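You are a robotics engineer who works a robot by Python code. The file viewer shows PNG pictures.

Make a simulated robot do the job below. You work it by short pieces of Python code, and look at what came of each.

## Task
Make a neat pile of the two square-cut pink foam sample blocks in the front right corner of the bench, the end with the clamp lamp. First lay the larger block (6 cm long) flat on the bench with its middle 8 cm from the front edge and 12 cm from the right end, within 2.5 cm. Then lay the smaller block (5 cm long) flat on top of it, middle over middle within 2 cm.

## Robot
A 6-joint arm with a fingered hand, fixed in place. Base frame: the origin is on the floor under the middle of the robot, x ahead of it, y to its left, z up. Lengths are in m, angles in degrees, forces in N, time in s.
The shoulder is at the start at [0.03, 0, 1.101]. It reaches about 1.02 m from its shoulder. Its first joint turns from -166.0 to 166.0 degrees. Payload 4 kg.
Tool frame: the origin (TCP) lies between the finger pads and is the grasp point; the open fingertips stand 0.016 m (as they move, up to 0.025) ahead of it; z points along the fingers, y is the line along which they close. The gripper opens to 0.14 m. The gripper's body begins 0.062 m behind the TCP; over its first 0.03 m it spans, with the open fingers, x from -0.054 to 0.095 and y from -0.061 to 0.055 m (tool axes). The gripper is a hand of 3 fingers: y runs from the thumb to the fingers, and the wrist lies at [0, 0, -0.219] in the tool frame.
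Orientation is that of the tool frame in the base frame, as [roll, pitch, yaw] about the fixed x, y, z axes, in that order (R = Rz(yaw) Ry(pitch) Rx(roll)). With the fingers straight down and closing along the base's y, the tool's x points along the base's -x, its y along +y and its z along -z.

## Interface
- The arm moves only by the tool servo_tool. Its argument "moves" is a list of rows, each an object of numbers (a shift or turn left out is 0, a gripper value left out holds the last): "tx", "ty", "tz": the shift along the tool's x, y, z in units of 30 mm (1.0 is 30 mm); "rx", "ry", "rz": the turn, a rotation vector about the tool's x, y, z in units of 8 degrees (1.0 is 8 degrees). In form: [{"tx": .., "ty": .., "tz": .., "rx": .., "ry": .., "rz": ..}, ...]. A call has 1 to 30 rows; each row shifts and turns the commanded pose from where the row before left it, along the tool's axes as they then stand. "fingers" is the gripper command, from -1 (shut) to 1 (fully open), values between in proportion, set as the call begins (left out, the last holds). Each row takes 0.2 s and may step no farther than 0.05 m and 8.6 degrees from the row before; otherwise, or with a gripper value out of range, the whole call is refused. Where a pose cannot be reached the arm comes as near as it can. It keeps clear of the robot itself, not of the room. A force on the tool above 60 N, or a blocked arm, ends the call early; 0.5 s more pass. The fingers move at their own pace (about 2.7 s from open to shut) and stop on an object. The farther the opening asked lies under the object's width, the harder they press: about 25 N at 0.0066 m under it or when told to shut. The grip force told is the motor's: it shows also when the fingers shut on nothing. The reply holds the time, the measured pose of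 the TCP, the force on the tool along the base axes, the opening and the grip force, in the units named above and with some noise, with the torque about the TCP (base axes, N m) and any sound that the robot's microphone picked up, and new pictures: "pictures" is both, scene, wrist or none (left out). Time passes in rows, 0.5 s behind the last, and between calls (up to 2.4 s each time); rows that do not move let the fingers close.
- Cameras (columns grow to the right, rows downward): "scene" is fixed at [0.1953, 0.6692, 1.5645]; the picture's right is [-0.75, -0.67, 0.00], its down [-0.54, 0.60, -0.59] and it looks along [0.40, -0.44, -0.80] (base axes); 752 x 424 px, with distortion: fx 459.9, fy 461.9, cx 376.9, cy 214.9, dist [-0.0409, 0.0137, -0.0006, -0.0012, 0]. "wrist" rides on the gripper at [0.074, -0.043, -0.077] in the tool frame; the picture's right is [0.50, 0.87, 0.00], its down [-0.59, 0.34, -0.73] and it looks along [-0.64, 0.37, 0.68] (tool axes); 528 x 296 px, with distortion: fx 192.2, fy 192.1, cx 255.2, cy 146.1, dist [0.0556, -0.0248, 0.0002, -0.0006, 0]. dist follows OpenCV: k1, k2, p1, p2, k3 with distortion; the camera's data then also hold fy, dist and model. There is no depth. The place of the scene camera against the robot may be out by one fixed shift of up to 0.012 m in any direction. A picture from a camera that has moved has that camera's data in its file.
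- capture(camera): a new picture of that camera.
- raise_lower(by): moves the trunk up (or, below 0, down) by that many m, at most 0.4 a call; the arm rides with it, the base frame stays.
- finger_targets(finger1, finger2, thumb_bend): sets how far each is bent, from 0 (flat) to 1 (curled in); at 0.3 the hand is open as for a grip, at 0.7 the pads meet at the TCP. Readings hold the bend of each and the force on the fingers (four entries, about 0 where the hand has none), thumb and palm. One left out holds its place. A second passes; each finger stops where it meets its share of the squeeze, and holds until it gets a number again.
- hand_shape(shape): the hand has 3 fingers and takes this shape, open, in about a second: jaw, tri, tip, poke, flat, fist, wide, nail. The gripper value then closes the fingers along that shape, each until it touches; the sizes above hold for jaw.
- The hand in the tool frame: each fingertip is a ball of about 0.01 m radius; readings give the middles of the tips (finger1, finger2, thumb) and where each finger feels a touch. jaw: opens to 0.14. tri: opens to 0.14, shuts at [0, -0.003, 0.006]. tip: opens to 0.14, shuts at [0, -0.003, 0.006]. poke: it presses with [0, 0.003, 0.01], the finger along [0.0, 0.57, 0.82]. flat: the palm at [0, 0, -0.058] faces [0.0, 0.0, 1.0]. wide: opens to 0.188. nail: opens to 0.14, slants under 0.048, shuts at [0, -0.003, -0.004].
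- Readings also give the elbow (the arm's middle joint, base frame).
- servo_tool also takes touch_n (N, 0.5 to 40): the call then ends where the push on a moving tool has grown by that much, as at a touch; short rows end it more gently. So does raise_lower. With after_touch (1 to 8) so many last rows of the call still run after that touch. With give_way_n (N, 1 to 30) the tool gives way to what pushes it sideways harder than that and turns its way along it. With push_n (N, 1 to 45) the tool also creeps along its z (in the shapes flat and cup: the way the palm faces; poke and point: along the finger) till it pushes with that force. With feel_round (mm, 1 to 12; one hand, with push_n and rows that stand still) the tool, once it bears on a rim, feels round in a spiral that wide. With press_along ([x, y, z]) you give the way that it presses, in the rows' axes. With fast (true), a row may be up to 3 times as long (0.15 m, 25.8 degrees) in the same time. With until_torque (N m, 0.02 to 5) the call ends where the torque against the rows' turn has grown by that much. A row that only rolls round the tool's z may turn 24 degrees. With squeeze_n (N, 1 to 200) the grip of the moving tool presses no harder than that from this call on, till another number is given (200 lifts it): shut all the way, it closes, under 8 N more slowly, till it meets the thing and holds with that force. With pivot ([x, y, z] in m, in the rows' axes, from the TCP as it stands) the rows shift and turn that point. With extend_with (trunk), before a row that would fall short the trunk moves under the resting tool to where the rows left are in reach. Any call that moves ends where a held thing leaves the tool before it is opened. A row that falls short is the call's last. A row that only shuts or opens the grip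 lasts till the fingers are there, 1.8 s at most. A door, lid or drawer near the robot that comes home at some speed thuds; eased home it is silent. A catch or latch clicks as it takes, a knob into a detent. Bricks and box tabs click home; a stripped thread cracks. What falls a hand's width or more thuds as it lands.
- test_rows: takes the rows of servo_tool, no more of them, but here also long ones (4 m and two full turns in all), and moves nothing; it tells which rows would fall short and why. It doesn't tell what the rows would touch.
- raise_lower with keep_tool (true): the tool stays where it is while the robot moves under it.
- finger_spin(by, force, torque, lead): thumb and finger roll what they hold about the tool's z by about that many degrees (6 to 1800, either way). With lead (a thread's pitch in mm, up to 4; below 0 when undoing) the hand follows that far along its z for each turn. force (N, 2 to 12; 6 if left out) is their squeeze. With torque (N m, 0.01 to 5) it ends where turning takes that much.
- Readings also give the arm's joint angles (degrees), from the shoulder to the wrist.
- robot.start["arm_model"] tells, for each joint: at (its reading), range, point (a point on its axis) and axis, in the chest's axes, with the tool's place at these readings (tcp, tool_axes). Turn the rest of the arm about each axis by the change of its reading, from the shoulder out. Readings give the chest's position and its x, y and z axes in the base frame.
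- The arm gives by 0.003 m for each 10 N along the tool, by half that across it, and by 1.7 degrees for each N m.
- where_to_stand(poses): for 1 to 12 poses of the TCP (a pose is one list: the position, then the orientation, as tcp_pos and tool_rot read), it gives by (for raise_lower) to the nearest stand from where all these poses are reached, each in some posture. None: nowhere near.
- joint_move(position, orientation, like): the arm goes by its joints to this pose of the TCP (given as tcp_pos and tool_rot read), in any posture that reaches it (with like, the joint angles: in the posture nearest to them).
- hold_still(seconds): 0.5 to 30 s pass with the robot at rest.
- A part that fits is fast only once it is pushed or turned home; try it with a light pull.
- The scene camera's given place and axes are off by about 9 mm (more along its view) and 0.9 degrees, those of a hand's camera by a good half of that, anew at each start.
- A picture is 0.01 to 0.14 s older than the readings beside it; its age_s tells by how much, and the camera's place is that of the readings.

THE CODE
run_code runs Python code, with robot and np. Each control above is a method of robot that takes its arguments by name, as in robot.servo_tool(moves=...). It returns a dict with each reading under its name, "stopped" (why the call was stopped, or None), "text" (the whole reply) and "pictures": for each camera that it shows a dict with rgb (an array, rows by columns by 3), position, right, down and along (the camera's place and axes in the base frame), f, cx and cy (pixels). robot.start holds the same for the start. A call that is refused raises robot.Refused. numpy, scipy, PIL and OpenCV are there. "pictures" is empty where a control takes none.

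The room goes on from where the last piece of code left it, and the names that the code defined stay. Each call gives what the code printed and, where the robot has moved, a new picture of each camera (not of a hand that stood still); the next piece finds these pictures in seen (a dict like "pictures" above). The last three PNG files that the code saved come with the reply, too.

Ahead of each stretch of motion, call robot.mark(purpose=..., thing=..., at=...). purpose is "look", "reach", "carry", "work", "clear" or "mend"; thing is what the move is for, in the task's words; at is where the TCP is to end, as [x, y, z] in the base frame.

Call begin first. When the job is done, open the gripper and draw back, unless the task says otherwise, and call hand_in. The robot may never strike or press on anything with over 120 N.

Request:
begin()

```text
The code runs in /workdir/runs/start0.
time: 0.0
tcp_pos: [0.3612, 0.2565, 0.9773]
tool_rot: [-179.9, -0.1, 180.0]
wrist_force: [-0.1, 0.1, 0.1]
torque: [-0.03, 0.01, -0.01]
gripper_width: 0.1402
grasp_force: 0.1
shape: jaw
bend: [0.3, 0.3, 0.3]
finger forces: [0.0, 0.1, 0.0, 0.0, 0.0, 0.1]
fingertips: [[0.0684, 0.0406, 0.0065], [-0.0686, 0.0394, 0.0061], [0.0, -0.0793, 0.0056]]
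joint angles: [-37.7, 15.8, 0.0, 139.2, 0.0, 90.0, -52.3]
elbow: [0.1093, 0.0598, 1.4512]
trunk travel left (down, up): [-0.1, 0.49]
chest position: [0.0003, 0.0013, 1.1009]
chest axes: [[1.0, 0.0004, -0.0001], [-0.0004, 1.0, -0.0002], [0.0001, 0.0002, 1.0]]
at 0 s; pictures: scene, wrist
```

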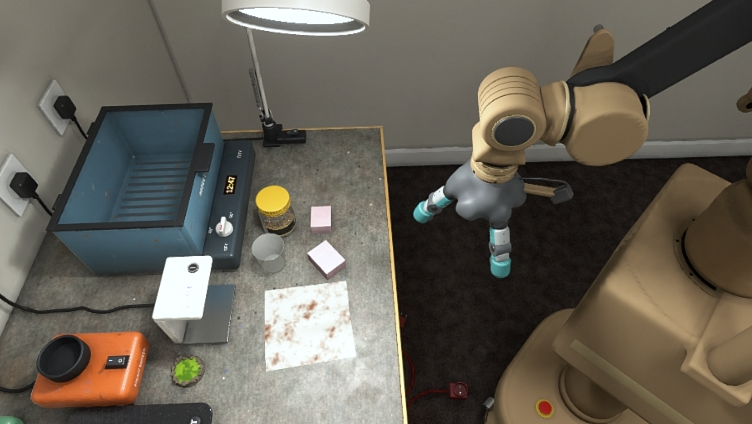

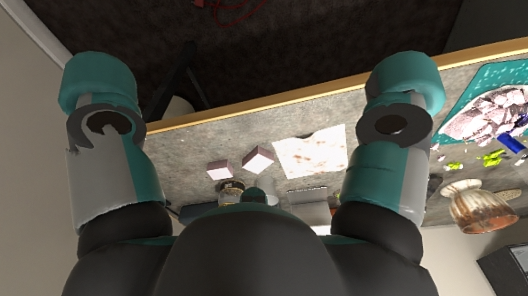

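```python
import numpy as np, cv2
from PIL import Image
s=robot.start
print({k:v for k,v in s.items() if k not in('pictures','text')})
for c,p in s['pictures'].items():
    print(c,{k:v for k,v in p.items() if k!='rgb'}, p['rgb'].shape)
sc=s['pictures']['scene']; wr=s['pictures']['wrist']
def crop(p,x0,y0,x1,y1,k,name):
    im=Image.fromarray(p['rgb']).crop((x0,y0,x1,y1)).resize(((x1-x0)*k,(y1-y0)*k),Image.BICUBIC); im.save(name)
crop(sc,220,100,420,300,5,'a.png')
crop(sc,290,195,360,290,12,'b.png')
crop(wr,130,100,370,230,5,'c.png')
```

```text
{'stopped': None, 'time': 0.0, 'tcp_pos': [0.3612, 0.2565, 0.9773], 'tool_rot': [-179.9, -0.1, 180.0], 'wrist_force': [-0.1, 0.1, 0.1], 'torque': [-0.03, 0.01, -0.01], 'gripper_width': 0.1402, 'grasp_force': 0.1, 'shape': 'jaw', 'bend': [0.3, 0.3, 0.3], 'finger forces': [0.0, 0.1, 0.0, 0.0, 0.0, 0.1], 'fingertips': [[0.0684, 0.0406, 0.0065], [-0.0686, 0.0394, 0.0061], [0.0, -0.0793, 0.0056]], 'joint angles': [-37.7, 15.8, 0.0, 139.2, 0.0, 90.0, -52.3], 'elbow': [0.1093, 0.0598, 1.4512], 'trunk travel left (down, up)': [-0.1, 0.49], 'chest position': [0.0003, 0.0013, 1.1009], 'chest axes': [[1.0, 0.0004, -0.0001], [-0.0004, 1.0, -0.0002], [0.0001, 0.0002, 1.0]], 'arm_model': {'at': [-37.69, 15.83, 0.0, 139.24, -0.01, 90.0, -52.33], 'range': [[-164.0, 164.0], [-52.0, 84.0], [0.0, 0.0], [28.0, 167.0], [-164.0, 164.0], [-115.0, 115.0], [-172.0, 172.0]], 'point': [[0.0299, -0.0001, -0.1654], [0.0298, -0.0002, 0.0003], [0.0534, 0.018, 0.1053], [0.1084, 0.0605, 0.3505], [0.282, 0.1947, 0.096], [0.3611, 0.2558, 0.096], [0.3611, 0.2558, 0.031]], 'axis': [[0.0001, 0.0002, -1.0], [0.0, 0.0, 0.0], [0.0, 0.0, 0.0], [0.0, 0.0, 0.0], [0.7913, 0.6115, 0.0002], [-0.6115, 0.7913, -0.0001], [0.0002, 0.0001, -1.0]], 'slides': [False, False, False,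 False, False, False, False], 'tcp': [0.3612, 0.2558, -0.123], 'tool_axes': [[-1.0, -0.0004, -0.0002], [-0.0003, 1.0, 0.0001], [0.0002, 0.0001, -1.0]]}}
scene {'position': array([0.1953, 0.6692, 1.5645]), 'right': array([-0.7451, -0.6669,  0.    ]), 'down': array([-0.5361,  0.599 , -0.5948]), 'along': array([ 0.3967, -0.4432, -0.8039]), 'f': 459.9, 'cx': 376.9, 'cy': 214.9, 'fy': 461.9, 'dist': array([-0.0409,  0.0137, -0.0006, -0.0012,  0.    ]), 'model': 'radial', 'age_s': 0.088} (424, 752, 3)
wrist {'position': array([0.2875, 0.2128, 1.0531]), 'right': array([-5.011e-01,  8.654e-01,  3.000e-04]), 'down': array([0.5871, 0.3397, 0.7349]), 'along': array([ 0.6358,  0.3685, -0.6782]), 'f': 192.2, 'cx': 255.2, 'cy': 146.1, 'fy': 192.1, 'dist': array([ 0.0556, -0.0248,  0.0002, -0.0006,  0.    ]), 'model': 'radial', 'age_s': 0.102} (296, 528, 3)
at 0 s; pictures: a.png, b.png, c.png
```

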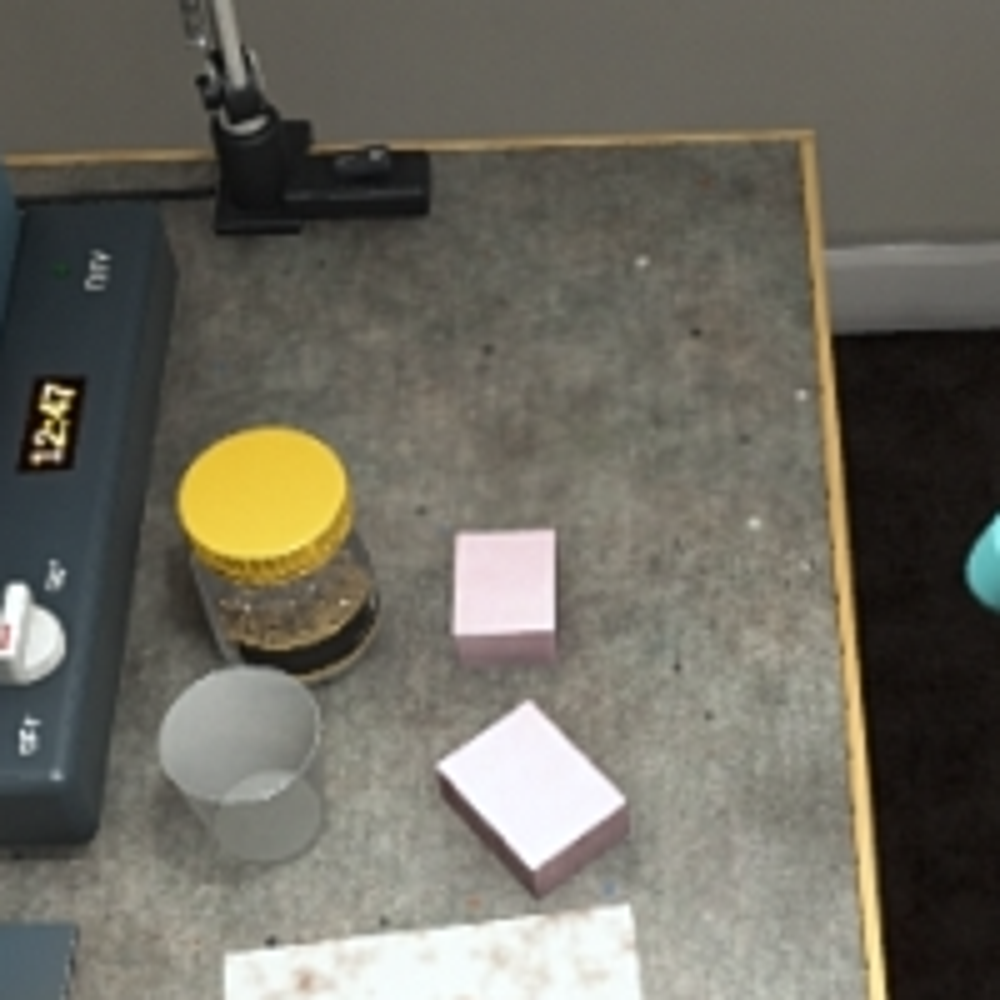

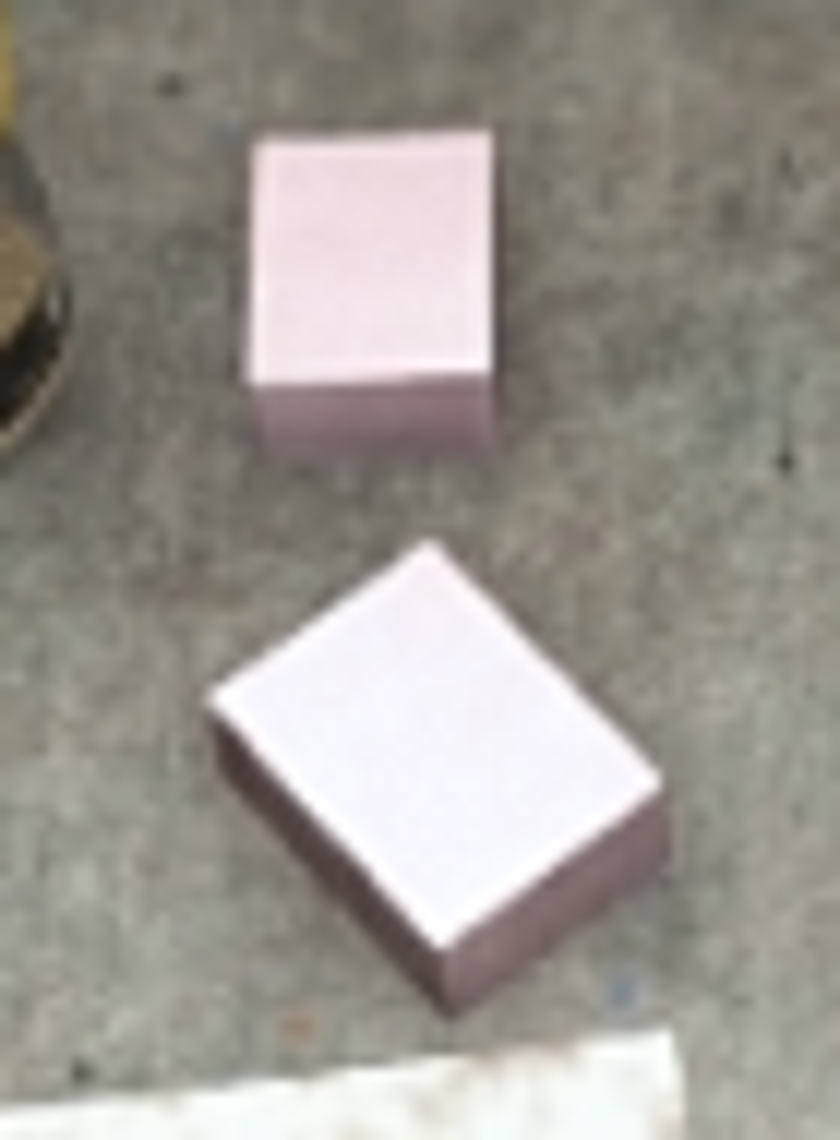

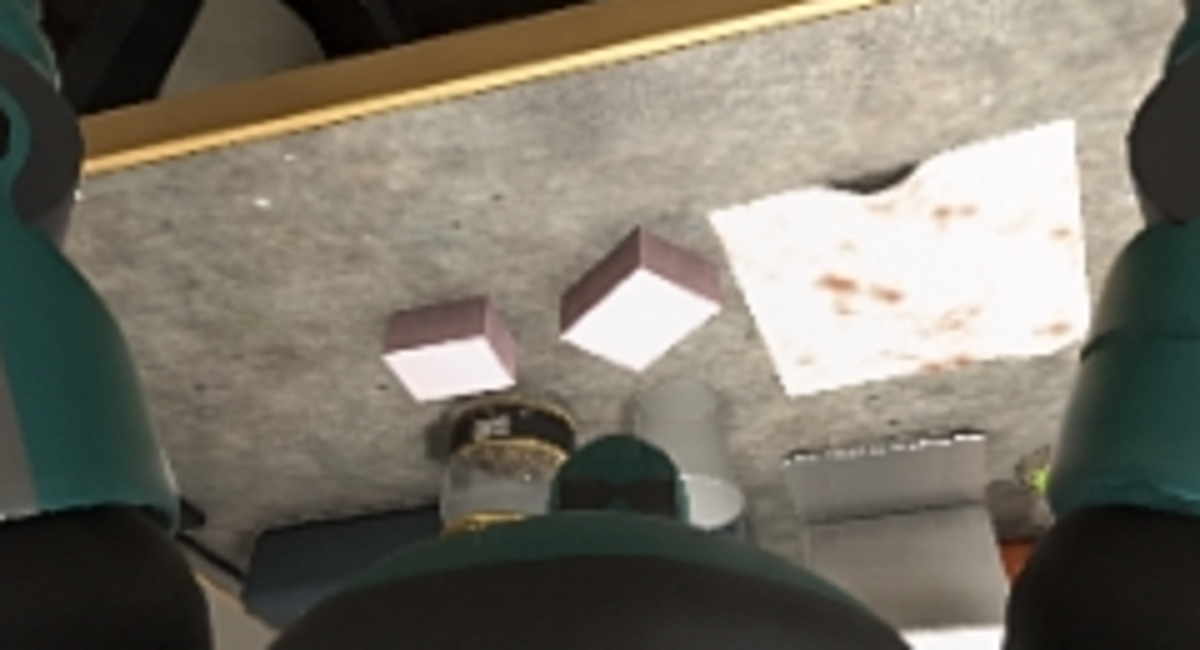

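```python
def KD(p): return np.array([[p['f'],0,p['cx']],[0,p.get('fy',p['f']),p['cy']],[0,0,1.]]), np.array(p['dist'],float)
def ray(p,u,v):
    K,D=KD(p); n=cv2.undistortPointsIter(np.array([[[u,v]]],float),K,D,None,None,(3,100,1e-9))[0,0] if hasattr(cv2,'undistortPointsIter') else cv2.undistortPoints(np.array([[[u,v]]],float),K,D)[0,0]
    d=n[0]*p['right']+n[1]*p['down']+p['along']; return np.array(p['position']),d/np.linalg.norm(d)
def onz(p,u,v,z):
    o,d=ray(p,u,v); return o+d*(z-o[2])/d[2]
def proj(p,X):
    X=np.atleast_2d(X)-p['position']; c=np.stack([X@p['right'],X@p['down'],X@p['along']],1)
    K,D=KD(p); return cv2.projectPoints(c,np.zeros(3),np.zeros(3),K,D)[0][:,0]
def tri(rs):
    A=np.zeros((3,3));b=np.zeros(3)
    for o,d in rs:
        M=np.eye(3)-np.outer(d,d);A+=M;b+=M@o
    X=np.linalg.solve(A,b); return X,[np.linalg.norm(np.cross(X-o,d)) for o,d in rs]
S=lambda x,y:(290+x/12-.5,195+y/12-.5); W=lambda x,y:(130+x/5-.5,100+y/5-.5); SA=lambda x,y:(220+x/5-.5,100+y/5-.5)
pairs={'bA':(S(430,538),W(560,337)),'bB':(S(207,699),W(639,372)),'bC':(S(442,950),W(721,305)),'bD':(S(664,783),W(642,268)),'bDb':(S(672,848),W(641,226)),
's1':(S(254,138),W(419,402)),'s2':(S(493,130),W(383,355)),'s3':(S(492,372),W(485,336)),'s4':(S(249,384),W(516,383)),'s3b':(S(491,447),W(487,296)),
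'paper':(SA(631,905),W(709,214)),'paper2':(SA(225,955),W(790,396)),'speck':(SA(754,523),W(262,203)),'speck2':(SA(801,395),W(80,197))}
np.set_printoptions(precision=4,suppress=True)
T={}
for k,(a,b) in pairs.items():
    X,e=tri([ray(sc,*a),ray(wr,*b)]);T[k]=X;print(k,X,np.round(e,4))
for a,b in [('bA','bB'),('bB','bC'),('bC','bD'),('bD','bA'),('s1','s2'),('s2','s3'),('s3','s4'),('s4','s1')]:
    d=T[b]-T[a];print(a,b,np.linalg.norm(d),np.degrees(np.arctan2(d[1],d[0])))
Image.fromarray(sc['rgb']).resize((1504,848),Image.BICUBIC).save('a.png')
Image.fromarray(wr['rgb']).resize((1584,888),Image.BICUBIC).save('b.png')
```

```text
bA [0.609  0.3608 0.7944] [0.0029 0.0029]
bB [0.6148 0.4064 0.7937] [0.0021 0.0021]
bC [0.5539 0.4125 0.7924] [0.0016 0.0016]
bD [0.5474 0.3682 0.7952] [0.002 0.002]
bDb [0.5476 0.3675 0.7722] [0.0027 0.0027]
s1 [0.6908 0.3243 0.7953] [0.0039 0.0039]
s2 [0.6604 0.2955 0.7962] [0.0038 0.0038]
s3 [0.6248 0.3308 0.795 ] [0.0032 0.0032]
s4 [0.6544 0.3597 0.7935] [0.0035 0.0035]
s3b [0.6281 0.3306 0.7695] [0.003 0.003]
paper [0.5262 0.39   0.7703] [0.0008 0.0008]
paper2 [0.6284 0.5095 0.7656] [0.0021 0.0021]
speck [0.6134 0.2235 0.7732] [0.0029 0.0029]
speck2 [0.6444 0.1586 0.776 ] [0.0042 0.0042]
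bA bB 0.04590786990540685 82.7819610126327
bB bC 0.06125473244332773 174.29657170286487
bC bD 0.04481784276585241 -98.32691995162709
bD bA 0.06209133328724051 -6.8163408824418115
s1 s2 0.041960922871060624 -136.47700587395335
s2 s3 0.05019008931813307 135.22810002628145
s3 s4 0.04145564592997419 44.29097301291939
s4 s1 0.050782962599832476 -44.19463622343454
at 0 s; pictures: a.png, b.png
```

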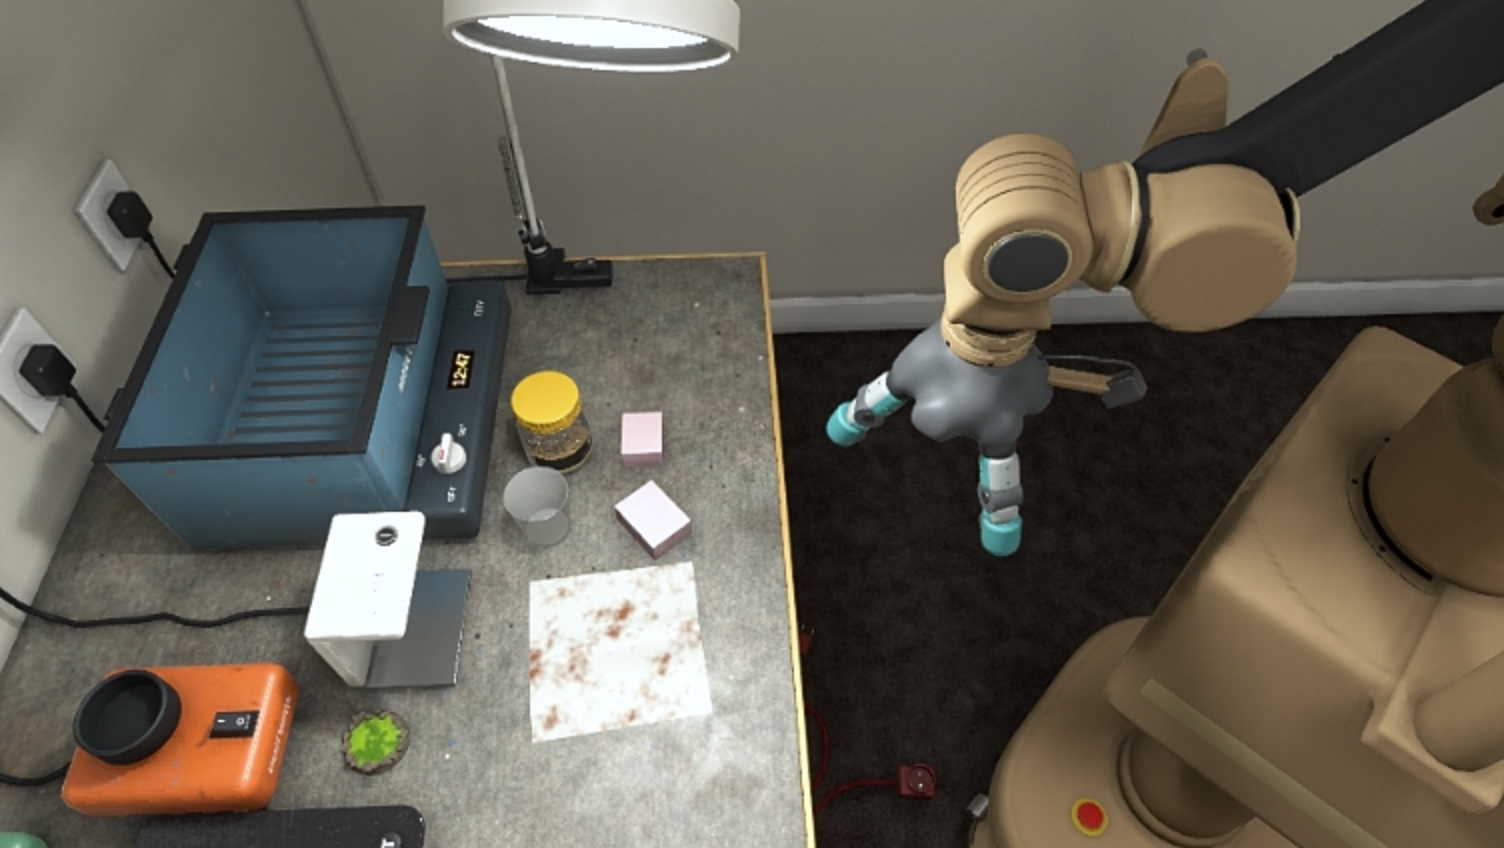

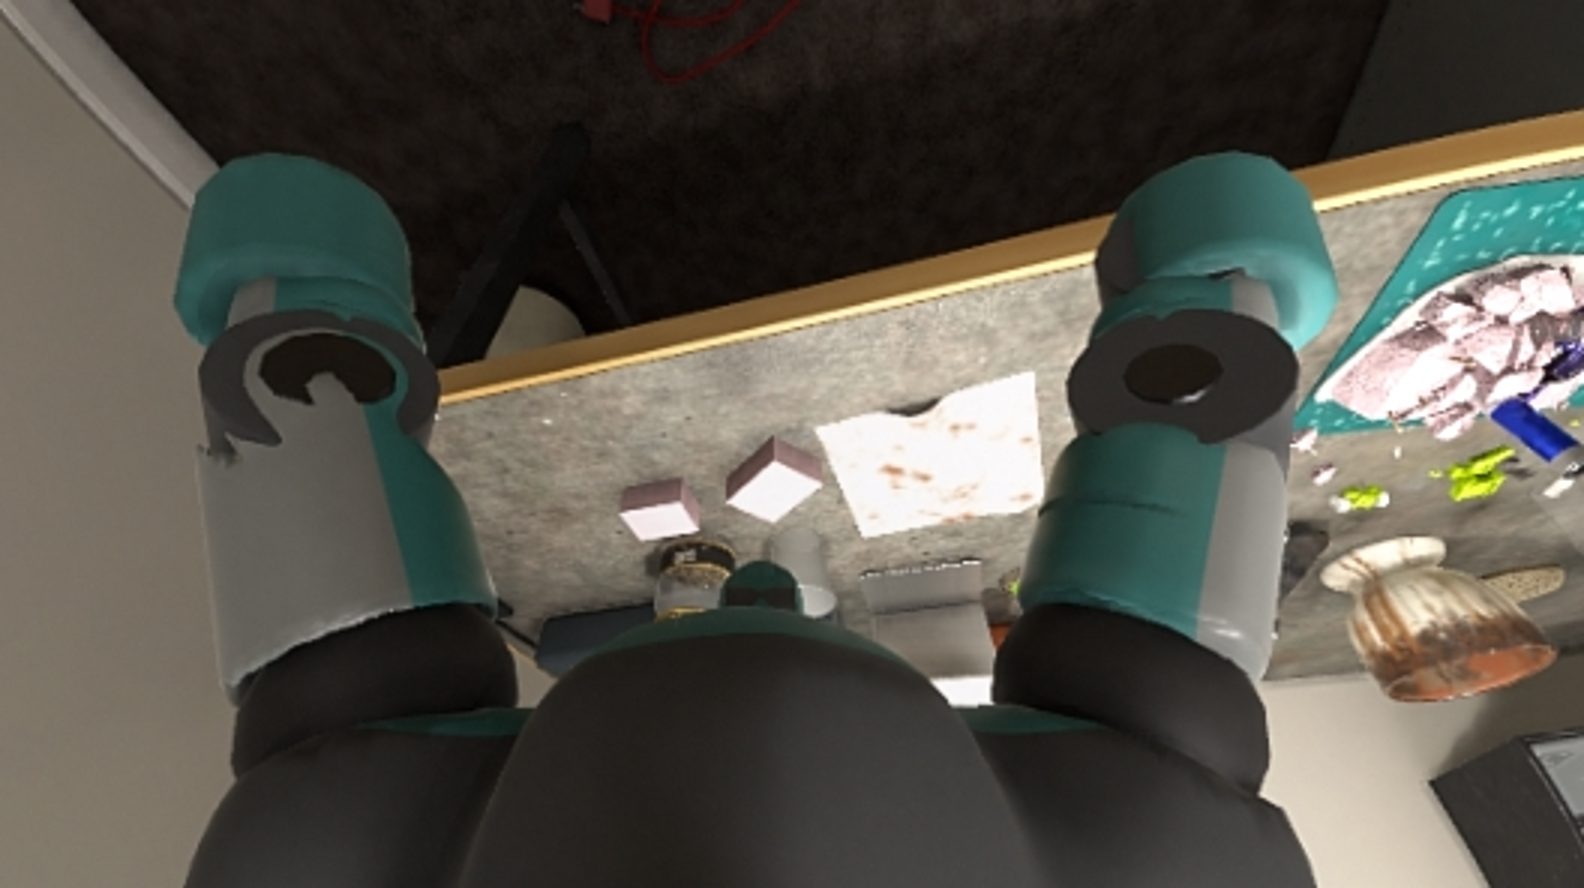

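```python
crop(sc,200,0,400,160,6,'a.png')
crop(sc,340,110,420,190,10,'b.png')
zb=0.770
S2=lambda x,y:(x/2-.5,y/2-.5); W3=lambda x,y:(x/3-.5,y/3-.5)
for n,uv in [('corner',SA(814,130)),('front1',SA(886,990)),('front2',S2(816,845)),('front3',SA(845,500)),('end1',SA(10,155)),('end2',SA(450,141)),('clamp',SA(250,205)),('clampsw',SA(430,212)),('jarbase',SA(308,622)),('cupbase',SA(266,815)),('paper1',SA(631,905)),('paper2',S2(711,712))]:
    print(n,onz(sc,*uv,zb))
for n,uv in [('f1',W(85,163)),('f2',W(500,72)),('f3',W(800,3)),('f4',W3(1400,183)),('f5',W3(1580,148))]:
    print(n,onz(wr,*uv,zb))
# top view
def topview(p,z,x0,x1,y0,y1,res=0.0005):
    xs=np.arange(x1,x0,-res); ys=np.arange(y1,y0,-res)
    X,Y=np.meshgrid(xs,ys,indexing='ij'); P=np.stack([X.ravel(),Y.ravel(),np.full(X.size,z)],1)
    uv=proj(p,P).astype(np.float32).reshape(X.shape+(2,))
    im=cv2.remap(p['rgb'],uv[...,0],uv[...,1],cv2.INTER_CUBIC)
    for x in np.arange(np.ceil(x0*20)/20,x1,0.05):
        r=int((x1-x)/res); cv2.line(im,(0,r),(im.shape[1],r),(0,255,255),1); cv2.putText(im,'x%.2f'%x,(2,r-2),0,0.4,(255,255,0))
    for y in np.arange(np.ceil(y0*20)/20,y1,0.05):
        c=int((y1-y)/res); cv2.line(im,(c,0),(c,im.shape[0]),(0,255,255),1); cv2.putText(im,'y%.2f'%y,(c+2,12),0,0.4,(255,255,0))
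    return im
Image.fromarray(topview(sc,zb,0.42,0.98,-0.02,0.56)).save('c.png')
```

```text
corner [0.7627 0.0149 0.77  ]
front1 [0.4296 0.351  0.77  ]
front2 [0.2723 0.5084 0.77  ]
front3 [0.5963 0.1828 0.77  ]
end1 [1.0506 0.2955 0.77  ]
end2 [0.8932 0.1422 0.77  ]
clamp [0.9334 0.2384 0.77  ]
clampsw [0.8639 0.183  0.77  ]
jarbase [0.7229 0.3843 0.77  ]
cupbase [0.6639 0.4581 0.77  ]
paper1 [0.5271 0.3895 0.77  ]
paper2 [0.4116 0.4852 0.77  ]
f1 [0.6254 0.1595 0.77  ]
f2 [0.5011 0.2822 0.77  ]
f3 [0.4224 0.3592 0.77  ]
f4 [0.2438 0.5382 0.77  ]
f5 [0.1874 0.5954 0.77  ]
at 0 s; pictures: a.png, b.png, c.png
```

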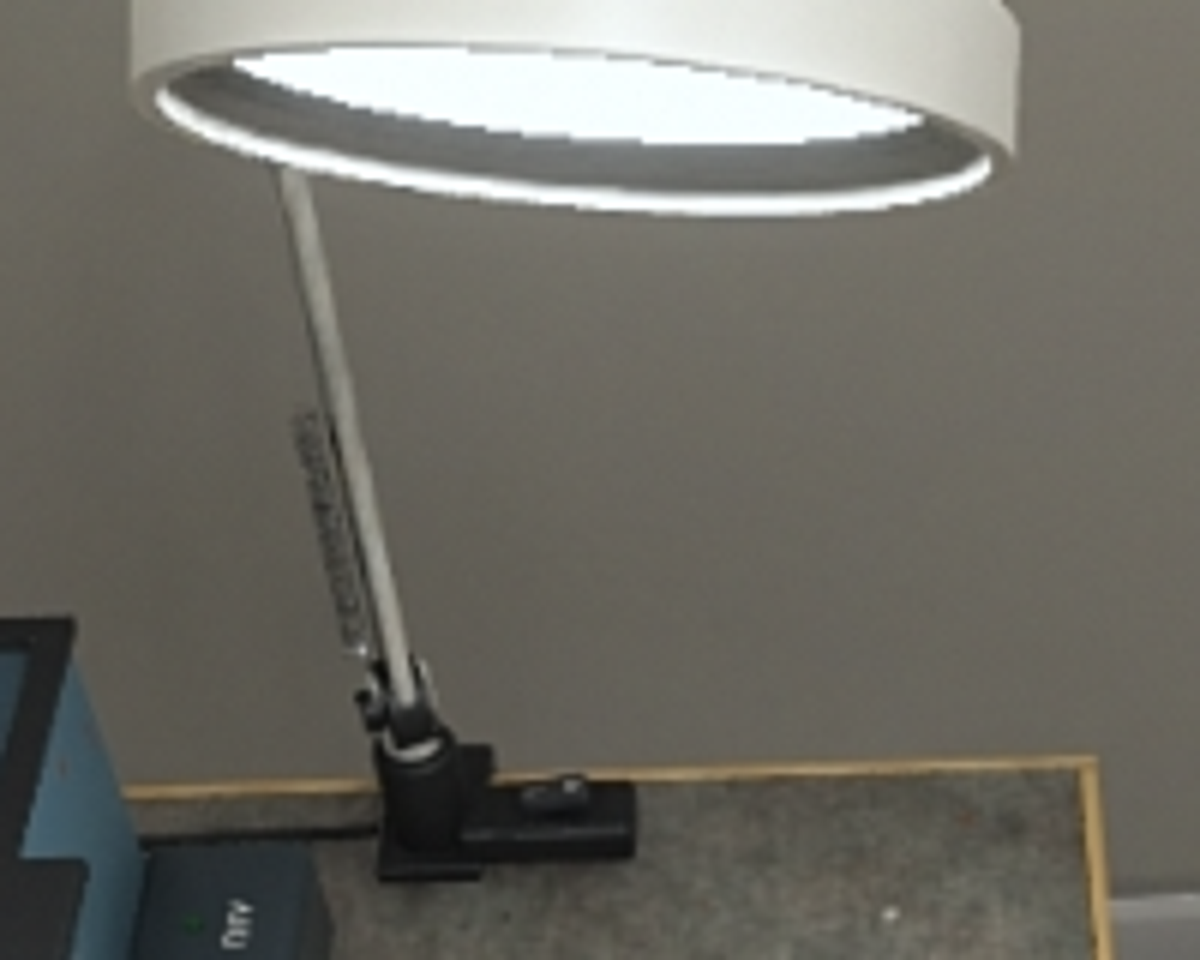

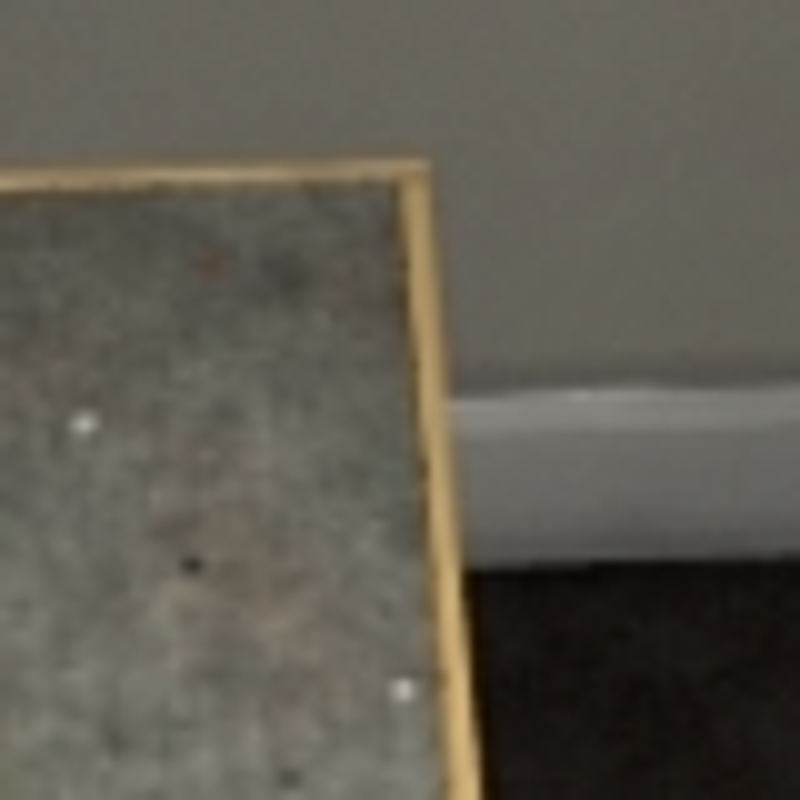

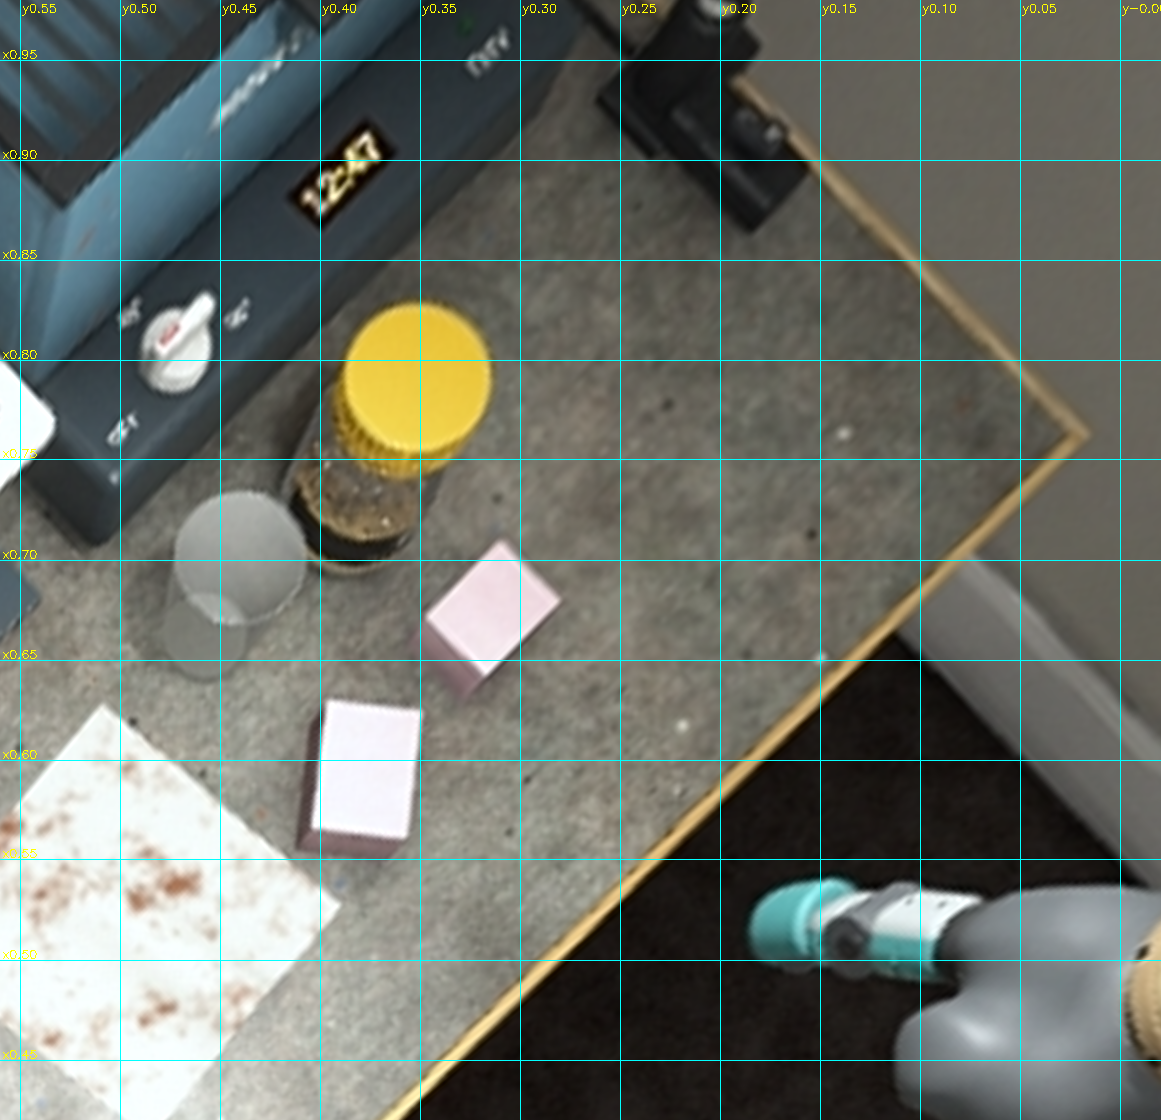

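```python
from scipy.optimize import least_squares
L=lambda x,y:(200+x/6-.5,y/6-.5)
pts=[(155,95),(175,72),(250,52),(400,43),(600,50),(800,78),(920,112),(985,148),(990,172),(950,200),(850,213),(740,217),(600,211),(450,194),(300,168),(200,135)]
rs=[ray(sc,*L(*p)) for p in pts]
o=rs[0][0]
def res(q,t=0.65):
    c=o+t*ray(sc,q[0],q[1])[1]; n=np.array([np.sin(q[2])*np.cos(q[3]),np.sin(q[2])*np.sin(q[3]),-np.cos(q[2])])
    e1=np.cross(n,[0,0,1]);e1/=np.linalg.norm(e1);e2=np.cross(n,e1)
    th=np.linspace(0,2*np.pi,1500); uv=proj(sc,c+q[4]*(np.outer(np.cos(th),e1)+np.outer(np.sin(th),e2)))
    return [np.min(np.linalg.norm(uv-np.array(L(*p)),axis=1)) for p in pts]
r=least_squares(res,[296,21,np.radians(45),np.radians(135),0.09],x_scale=[1,1,.01,.01,.001]); q=r.x
print(q[:2],np.degrees(q[2:4]),q[4],np.abs(r.fun).max())
d=ray(sc,q[0],q[1])[1]
for t in np.arange(0.4,0.95,0.05):
    c=o+t*d; print(round(t,2),c,'diam',round(2*q[4]*t/0.65*1.06,3),'az from base',round(np.degrees(np.arctan2(c[1]-0.232,c[0]-0.935)),1))
# wrist positions in the scene picture
for nm,P in [('big',(0.581,0.387)),('small',(0.657,0.328)),('goal',(0.736,0.158))]:
    for z in (0.80,0.83,0.86,0.9):
        print(nm,z,proj(sc,[P[0],P[1],z+0.219]),proj(sc,[P[0],P[1],z+0.219+0.05]))
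```

```text
[296.9327  23.0355] [ 41.8706 127.4703] 0.08845791398585898 0.5460954495185601
0.4 [0.469  0.459  1.3622] diam 0.115 az from base 154.0
0.45 [0.5032 0.4327 1.3369] diam 0.13 az from base 155.1
0.5 [0.5374 0.4064 1.3117] diam 0.144 az from base 156.3
0.55 [0.5716 0.3801 1.2864] diam 0.159 az from base 157.8
0.6 [0.6058 0.3538 1.2611] diam 0.173 az from base 159.7
0.65 [0.64   0.3276 1.2358] diam 0.188 az from base 162.1
0.7 [0.6742 0.3013 1.2105] diam 0.202 az from base 165.1
0.75 [0.7084 0.275  1.1852] diam 0.216 az from base 169.3
0.8 [0.7426 0.2487 1.16  ] diam 0.231 az from base 175.0
0.85 [0.7768 0.2224 1.1347] diam 0.245 az from base -176.5
0.9 [0.811  0.1962 1.1094] diam 0.26 az from base -163.9
big 0.8 [[313.2676 181.8147]] [[309.5068 159.5703]]
big 0.83 [[311.062  168.7749]] [[307.0351 144.9235]]
big 0.86 [[308.7021 154.8038]] [[304.3808 129.1707]]
big 0.9 [[305.287  134.5519]] [[300.5217 106.2269]]
small 0.8 [[307.6719 138.8404]] [[303.9194 116.0171]]
small 0.83 [[305.4668 125.4344]] [[301.4727 101.1096]]
small 0.86 [[303.1211 111.1554]] [[298.862   85.1815]]
small 0.9 [[299.7514  90.6104]] [[295.0968  62.1738]]
goal 0.8 [[344.5612  72.727 ]] [[343.0377  49.8029]]
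goal 0.83 [[343.6635  59.2214]] [[342.0549  35.0075]]
goal 0.86 [[342.7161  44.9625]] [[341.0151  19.3506]]
goal 0.9 [[341.3683  24.6698]] [[339.5312  -2.9963]]
at 0 s; pictures: none, as the robot has not moved
```

```python
def avg(cam,n=8):
    ps=[robot.capture(camera=cam) for _ in range(n)]
    ps=[(p['pictures'][cam] if 'pictures' in p else p) for p in ps]
    q=dict(ps[-1]); q['rgb']=np.mean([p['rgb'] for p in ps],0).round().astype(np.uint8)
    for k in('position','right','down','along'): q[k]=np.mean([p[k] for p in ps],0)
    return q
sc0=avg('scene'); wr0=avg('wrist')
print(wr0['position'],wr0['along'])
crop(sc0,0,160,420,424,4,'a.png')
crop(wr0,400,20,528,296,5,'b.png')
crop(wr0,130,100,370,250,6,'c.png')
```

```text
[0.2875 0.2128 1.0531] [ 0.6358  0.3685 -0.6782]
at 0 s; pictures: a.png, b.png, c.png
```

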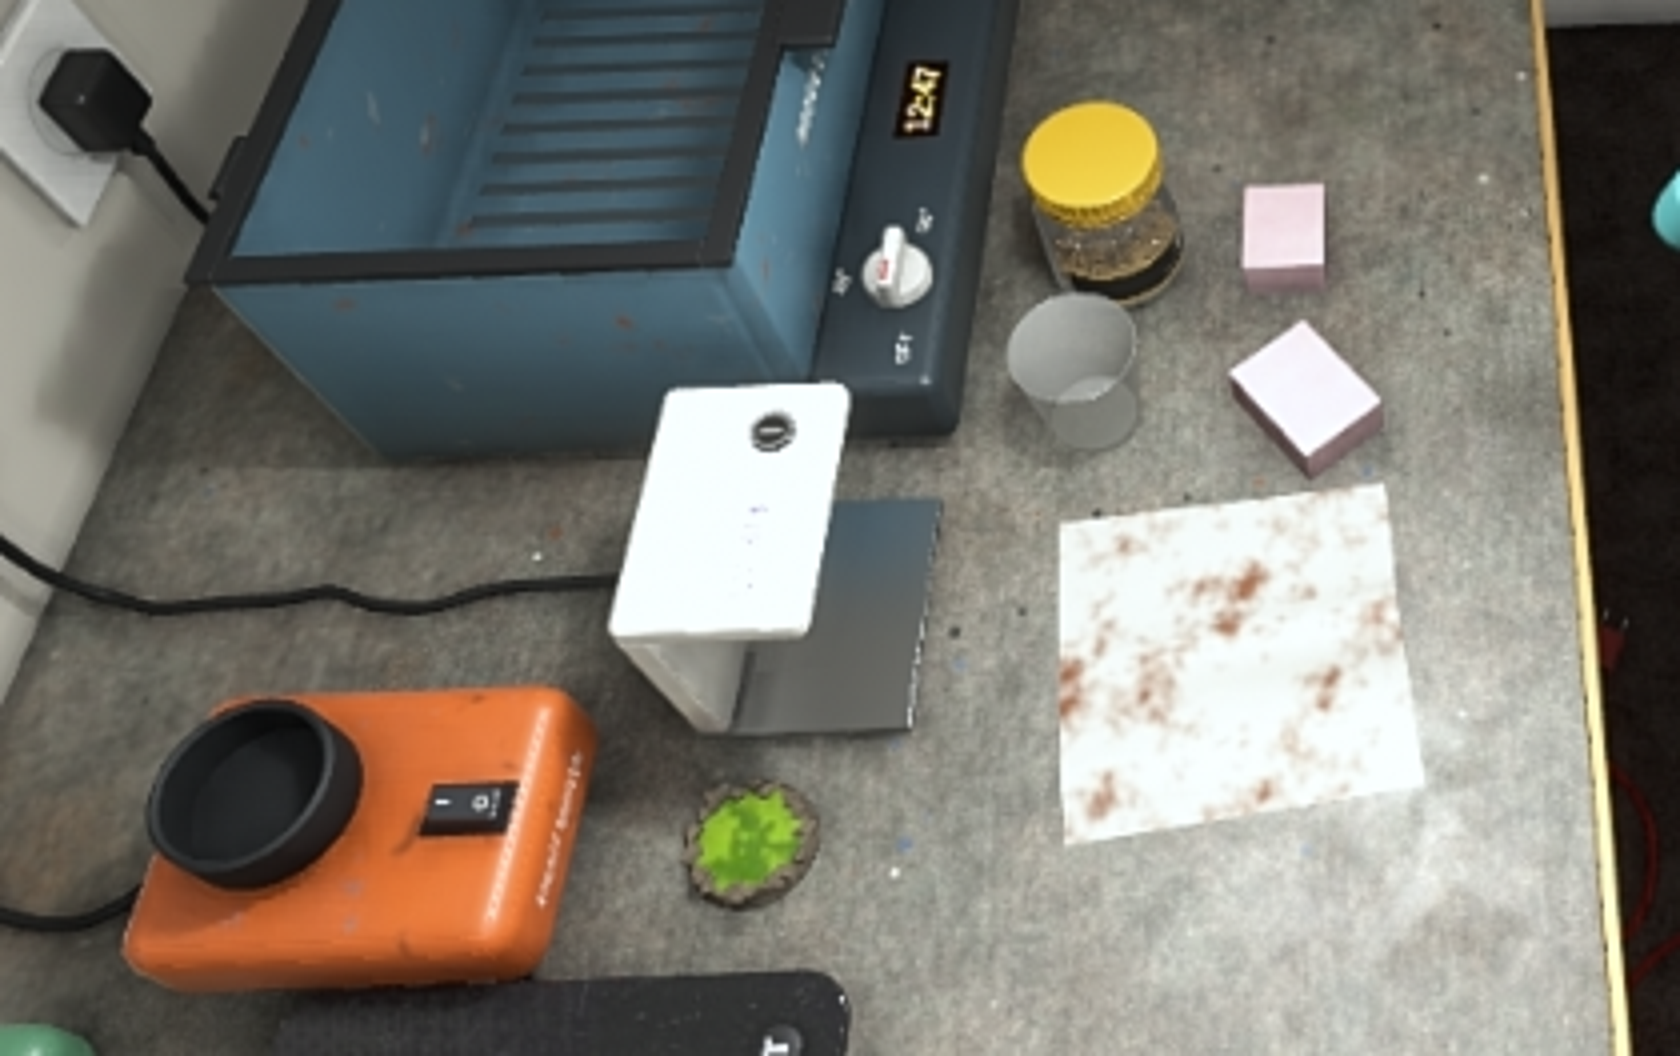

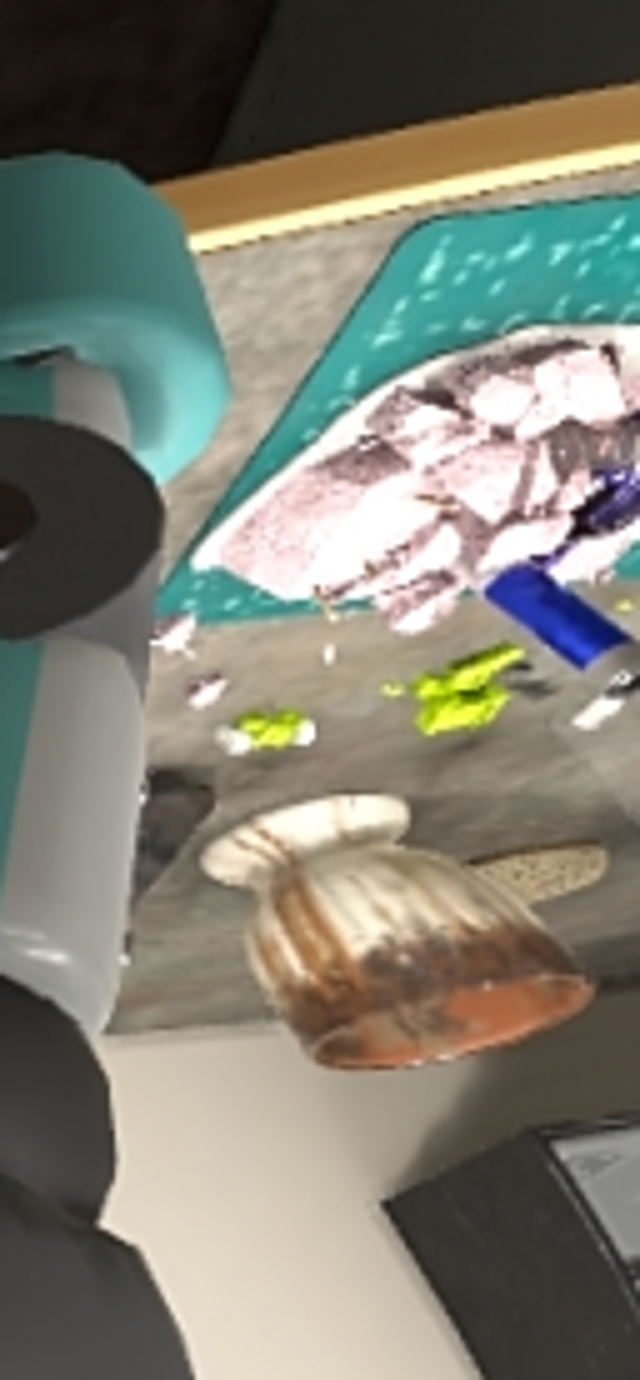

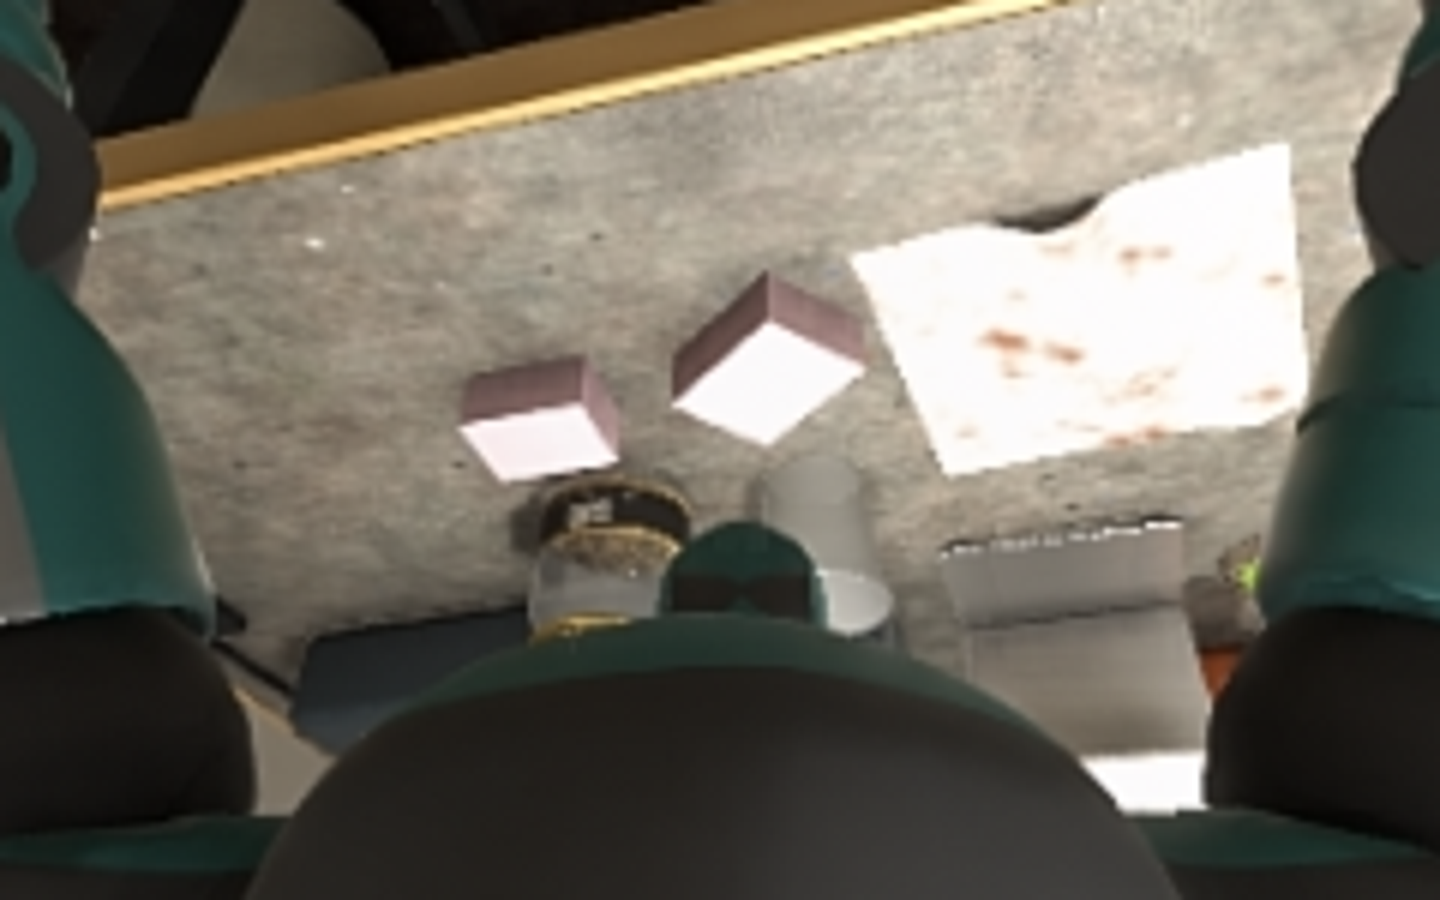

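```python
from scipy.spatial.transform import Rotation as Ro, Slerp
from scipy.interpolate import CubicSpline
def Rdown(psi,tilt=0,az=0):
    a=np.radians(psi); y=np.array([np.cos(a),np.sin(a),0]); z=np.array([0,0,-1.]); R=np.stack([np.cross(y,z),y,z],1)
    b=np.radians(az); ax=np.array([np.sin(b),-np.cos(b),0])
    return Ro.from_rotvec(ax*np.radians(tilt)).as_matrix()@R
def pose(r): return np.array(r['tcp_pos'],float),Ro.from_euler('xyz',r['tool_rot'],degrees=True).as_matrix()
def rows_from(p,R,poses):
    out=[]
    for q,Q in poses:
        t=R.T@(q-p)/0.03; w=Ro.from_matrix(R.T@Q).as_rotvec(degrees=True)/8
        out.append(dict(zip(('tx','ty','tz','rx','ry','rz'),map(float,np.r_[t,w])))); p,R=q,Q
    return out
def path(p,R,ctrl,Q,n,rot=(0,1)):
    # Bezier through control points, eased in and out
    P=np.array([p]+[np.array(c,float) for c in ctrl]); u=np.linspace(0,1,400)
    from math import comb
    m=len(P)-1; B=sum(np.outer(comb(m,i)*u**i*(1-u)**(m-i),P[i]) for i in range(m+1))
    sl=np.r_[0,np.cumsum(np.linalg.norm(np.diff(B,axis=0),axis=1))]; sl/=sl[-1]
    k=np.arange(1,n+1)/n; s=0.4*k+0.6*(3*k**2-2*k**3)
    S_=Slerp([0,1],Ro.from_matrix([R,Q]))
    return [(np.array([np.interp(x,sl,B[:,j]) for j in range(3)]),S_(np.clip((x-rot[0])/(rot[1]-rot[0]),0,1)).as_matrix()) for x in s]
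def maxstep(rows): return max(np.linalg.norm([r['tx'],r['ty'],r['tz']])*0.03 for r in rows),max(np.linalg.norm([r['rx'],r['ry'],r['rz']])*8 for r in rows)
p0,R0=pose(robot.start)
camp=R0.T@(wr['position']-p0); camax={k:R0.T@wr[k] for k in('right','down','along')}
def fakecam(p,R):
    q=dict(wr); q['position']=p+R@camp
    for k in camax:q[k]=R@camax[k]
    return q
nl=np.array([np.sin(q[2])*np.cos(q[3]),np.sin(q[2])*np.sin(q[3]),-np.cos(q[2])]); e1=np.cross(nl,[0,0,1]);e1/=np.linalg.norm(e1);e2=np.cross(nl,e1)
lampq=q.copy(); lampd=d.copy(); lampo=o.copy()
def lampring(t,k=1.06,n=60):
    th=np.linspace(0,2*np.pi,n); return lampo+t*lampd+lampq[4]*t/0.65*k*(np.outer(np.cos(th),e1)+np.outer(np.sin(th),e2))
for P,psi,tilt,az in [((0.44,0.30,0.975),115,25,5),((0.45,0.30,0.975),120,30,5),((0.45,0.30,0.975),110,30,5),((0.45,0.30,0.975),120,30,-10)]:
    c=fakecam(np.array(P),Rdown(psi,tilt,az)); print(P,psi,tilt,az,c['position'])
    for t in(0.6,0.65,0.7,0.75,0.8):
        ring=lampring(t); uv=proj(c,ring); i=np.argmin(uv[:,1]); print('  ',t,uv[i].round(),uv[np.argmin(uv[:,0])].round())
for nm,P,psi in[('big',(0.581,0.387,0.80),173.5),('goal',(0.736,0.158,0.80),135),('small',(0.657,0.328,0.80),135),('small',(0.657,0.328,0.80),45)]:
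    print(nm,robot.test_rows(moves=rows_from(p0,R0,[(np.array(P),Rdown(psi))]))['text'])
```

```text
(0.44, 0.3, 0.975) 115 25 5 [0.3649 0.2267 1.0205]
   0.6 [  8409. -15000.] [ 18. 362.]
   0.65 [ 3630. -4448.] [-17. 317.]
   0.7 [ 1761. -1369.] [-42. 269.]
   0.75 [ 953. -370.] [-57. 222.]
   0.8 [616. -27.] [-64. 180.]
(0.45, 0.3, 0.975) 120 30 5 [0.3768 0.2224 1.0163]
   0.6 [ 6124. -8897.] [ -3. 338.]
   0.65 [ 3080. -3097.] [-33. 287.]
   0.7 [ 1691. -1069.] [-54. 235.]
   0.75 [1109. -329.] [-64. 186.]
   0.8 [793. -51.] [-66. 141.]
(0.45, 0.3, 0.975) 110 30 5 [0.366  0.231  1.0105]
   0.6 [ 1230. -1767.] [ 27. 371.]
   0.65 [ 554. -283.] [ -7. 330.]
   0.7 [246. 156.] [-33. 289.]
   0.75 [  1. 212.] [-51. 245.]
   0.8 [-24. 175.] [-62. 197.]
(0.45, 0.3, 0.975) 120 30 -10 [0.3745 0.231  1.0263]
   0.6 [  96711. -124330.] [ -9. 325.]
   0.65 [ 21347. -20324.] [-40. 274.]
   0.7 [ 6333. -4494.] [-58. 220.]
   0.75 [ 2477. -1076.] [-66. 170.]
   0.8 [1148. -186.] [-66. 127.]
big every row is in reach
fingertips at the last pose, as now bent (base frame): [[0.534, 0.323, 0.794], [0.549, 0.46, 0.795], [0.661, 0.378, 0.795]]
goal every row is in reach
fingertips at the last pose, as now bent (base frame): [[0.659, 0.137, 0.794], [0.757, 0.235, 0.795], [0.793, 0.101, 0.794]]
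small every row is in reach
fingertips at the last pose, as now bent (base frame): [[0.58, 0.307, 0.794], [0.678, 0.405, 0.795], [0.714, 0.271, 0.795]]
small every row is in reach
fingertips at the last pose, as now bent (base frame): [[0.637, 0.405, 0.795], [0.734, 0.307, 0.795], [0.601, 0.271, 0.794]]
at 0 s; pictures: scene, wrist
```

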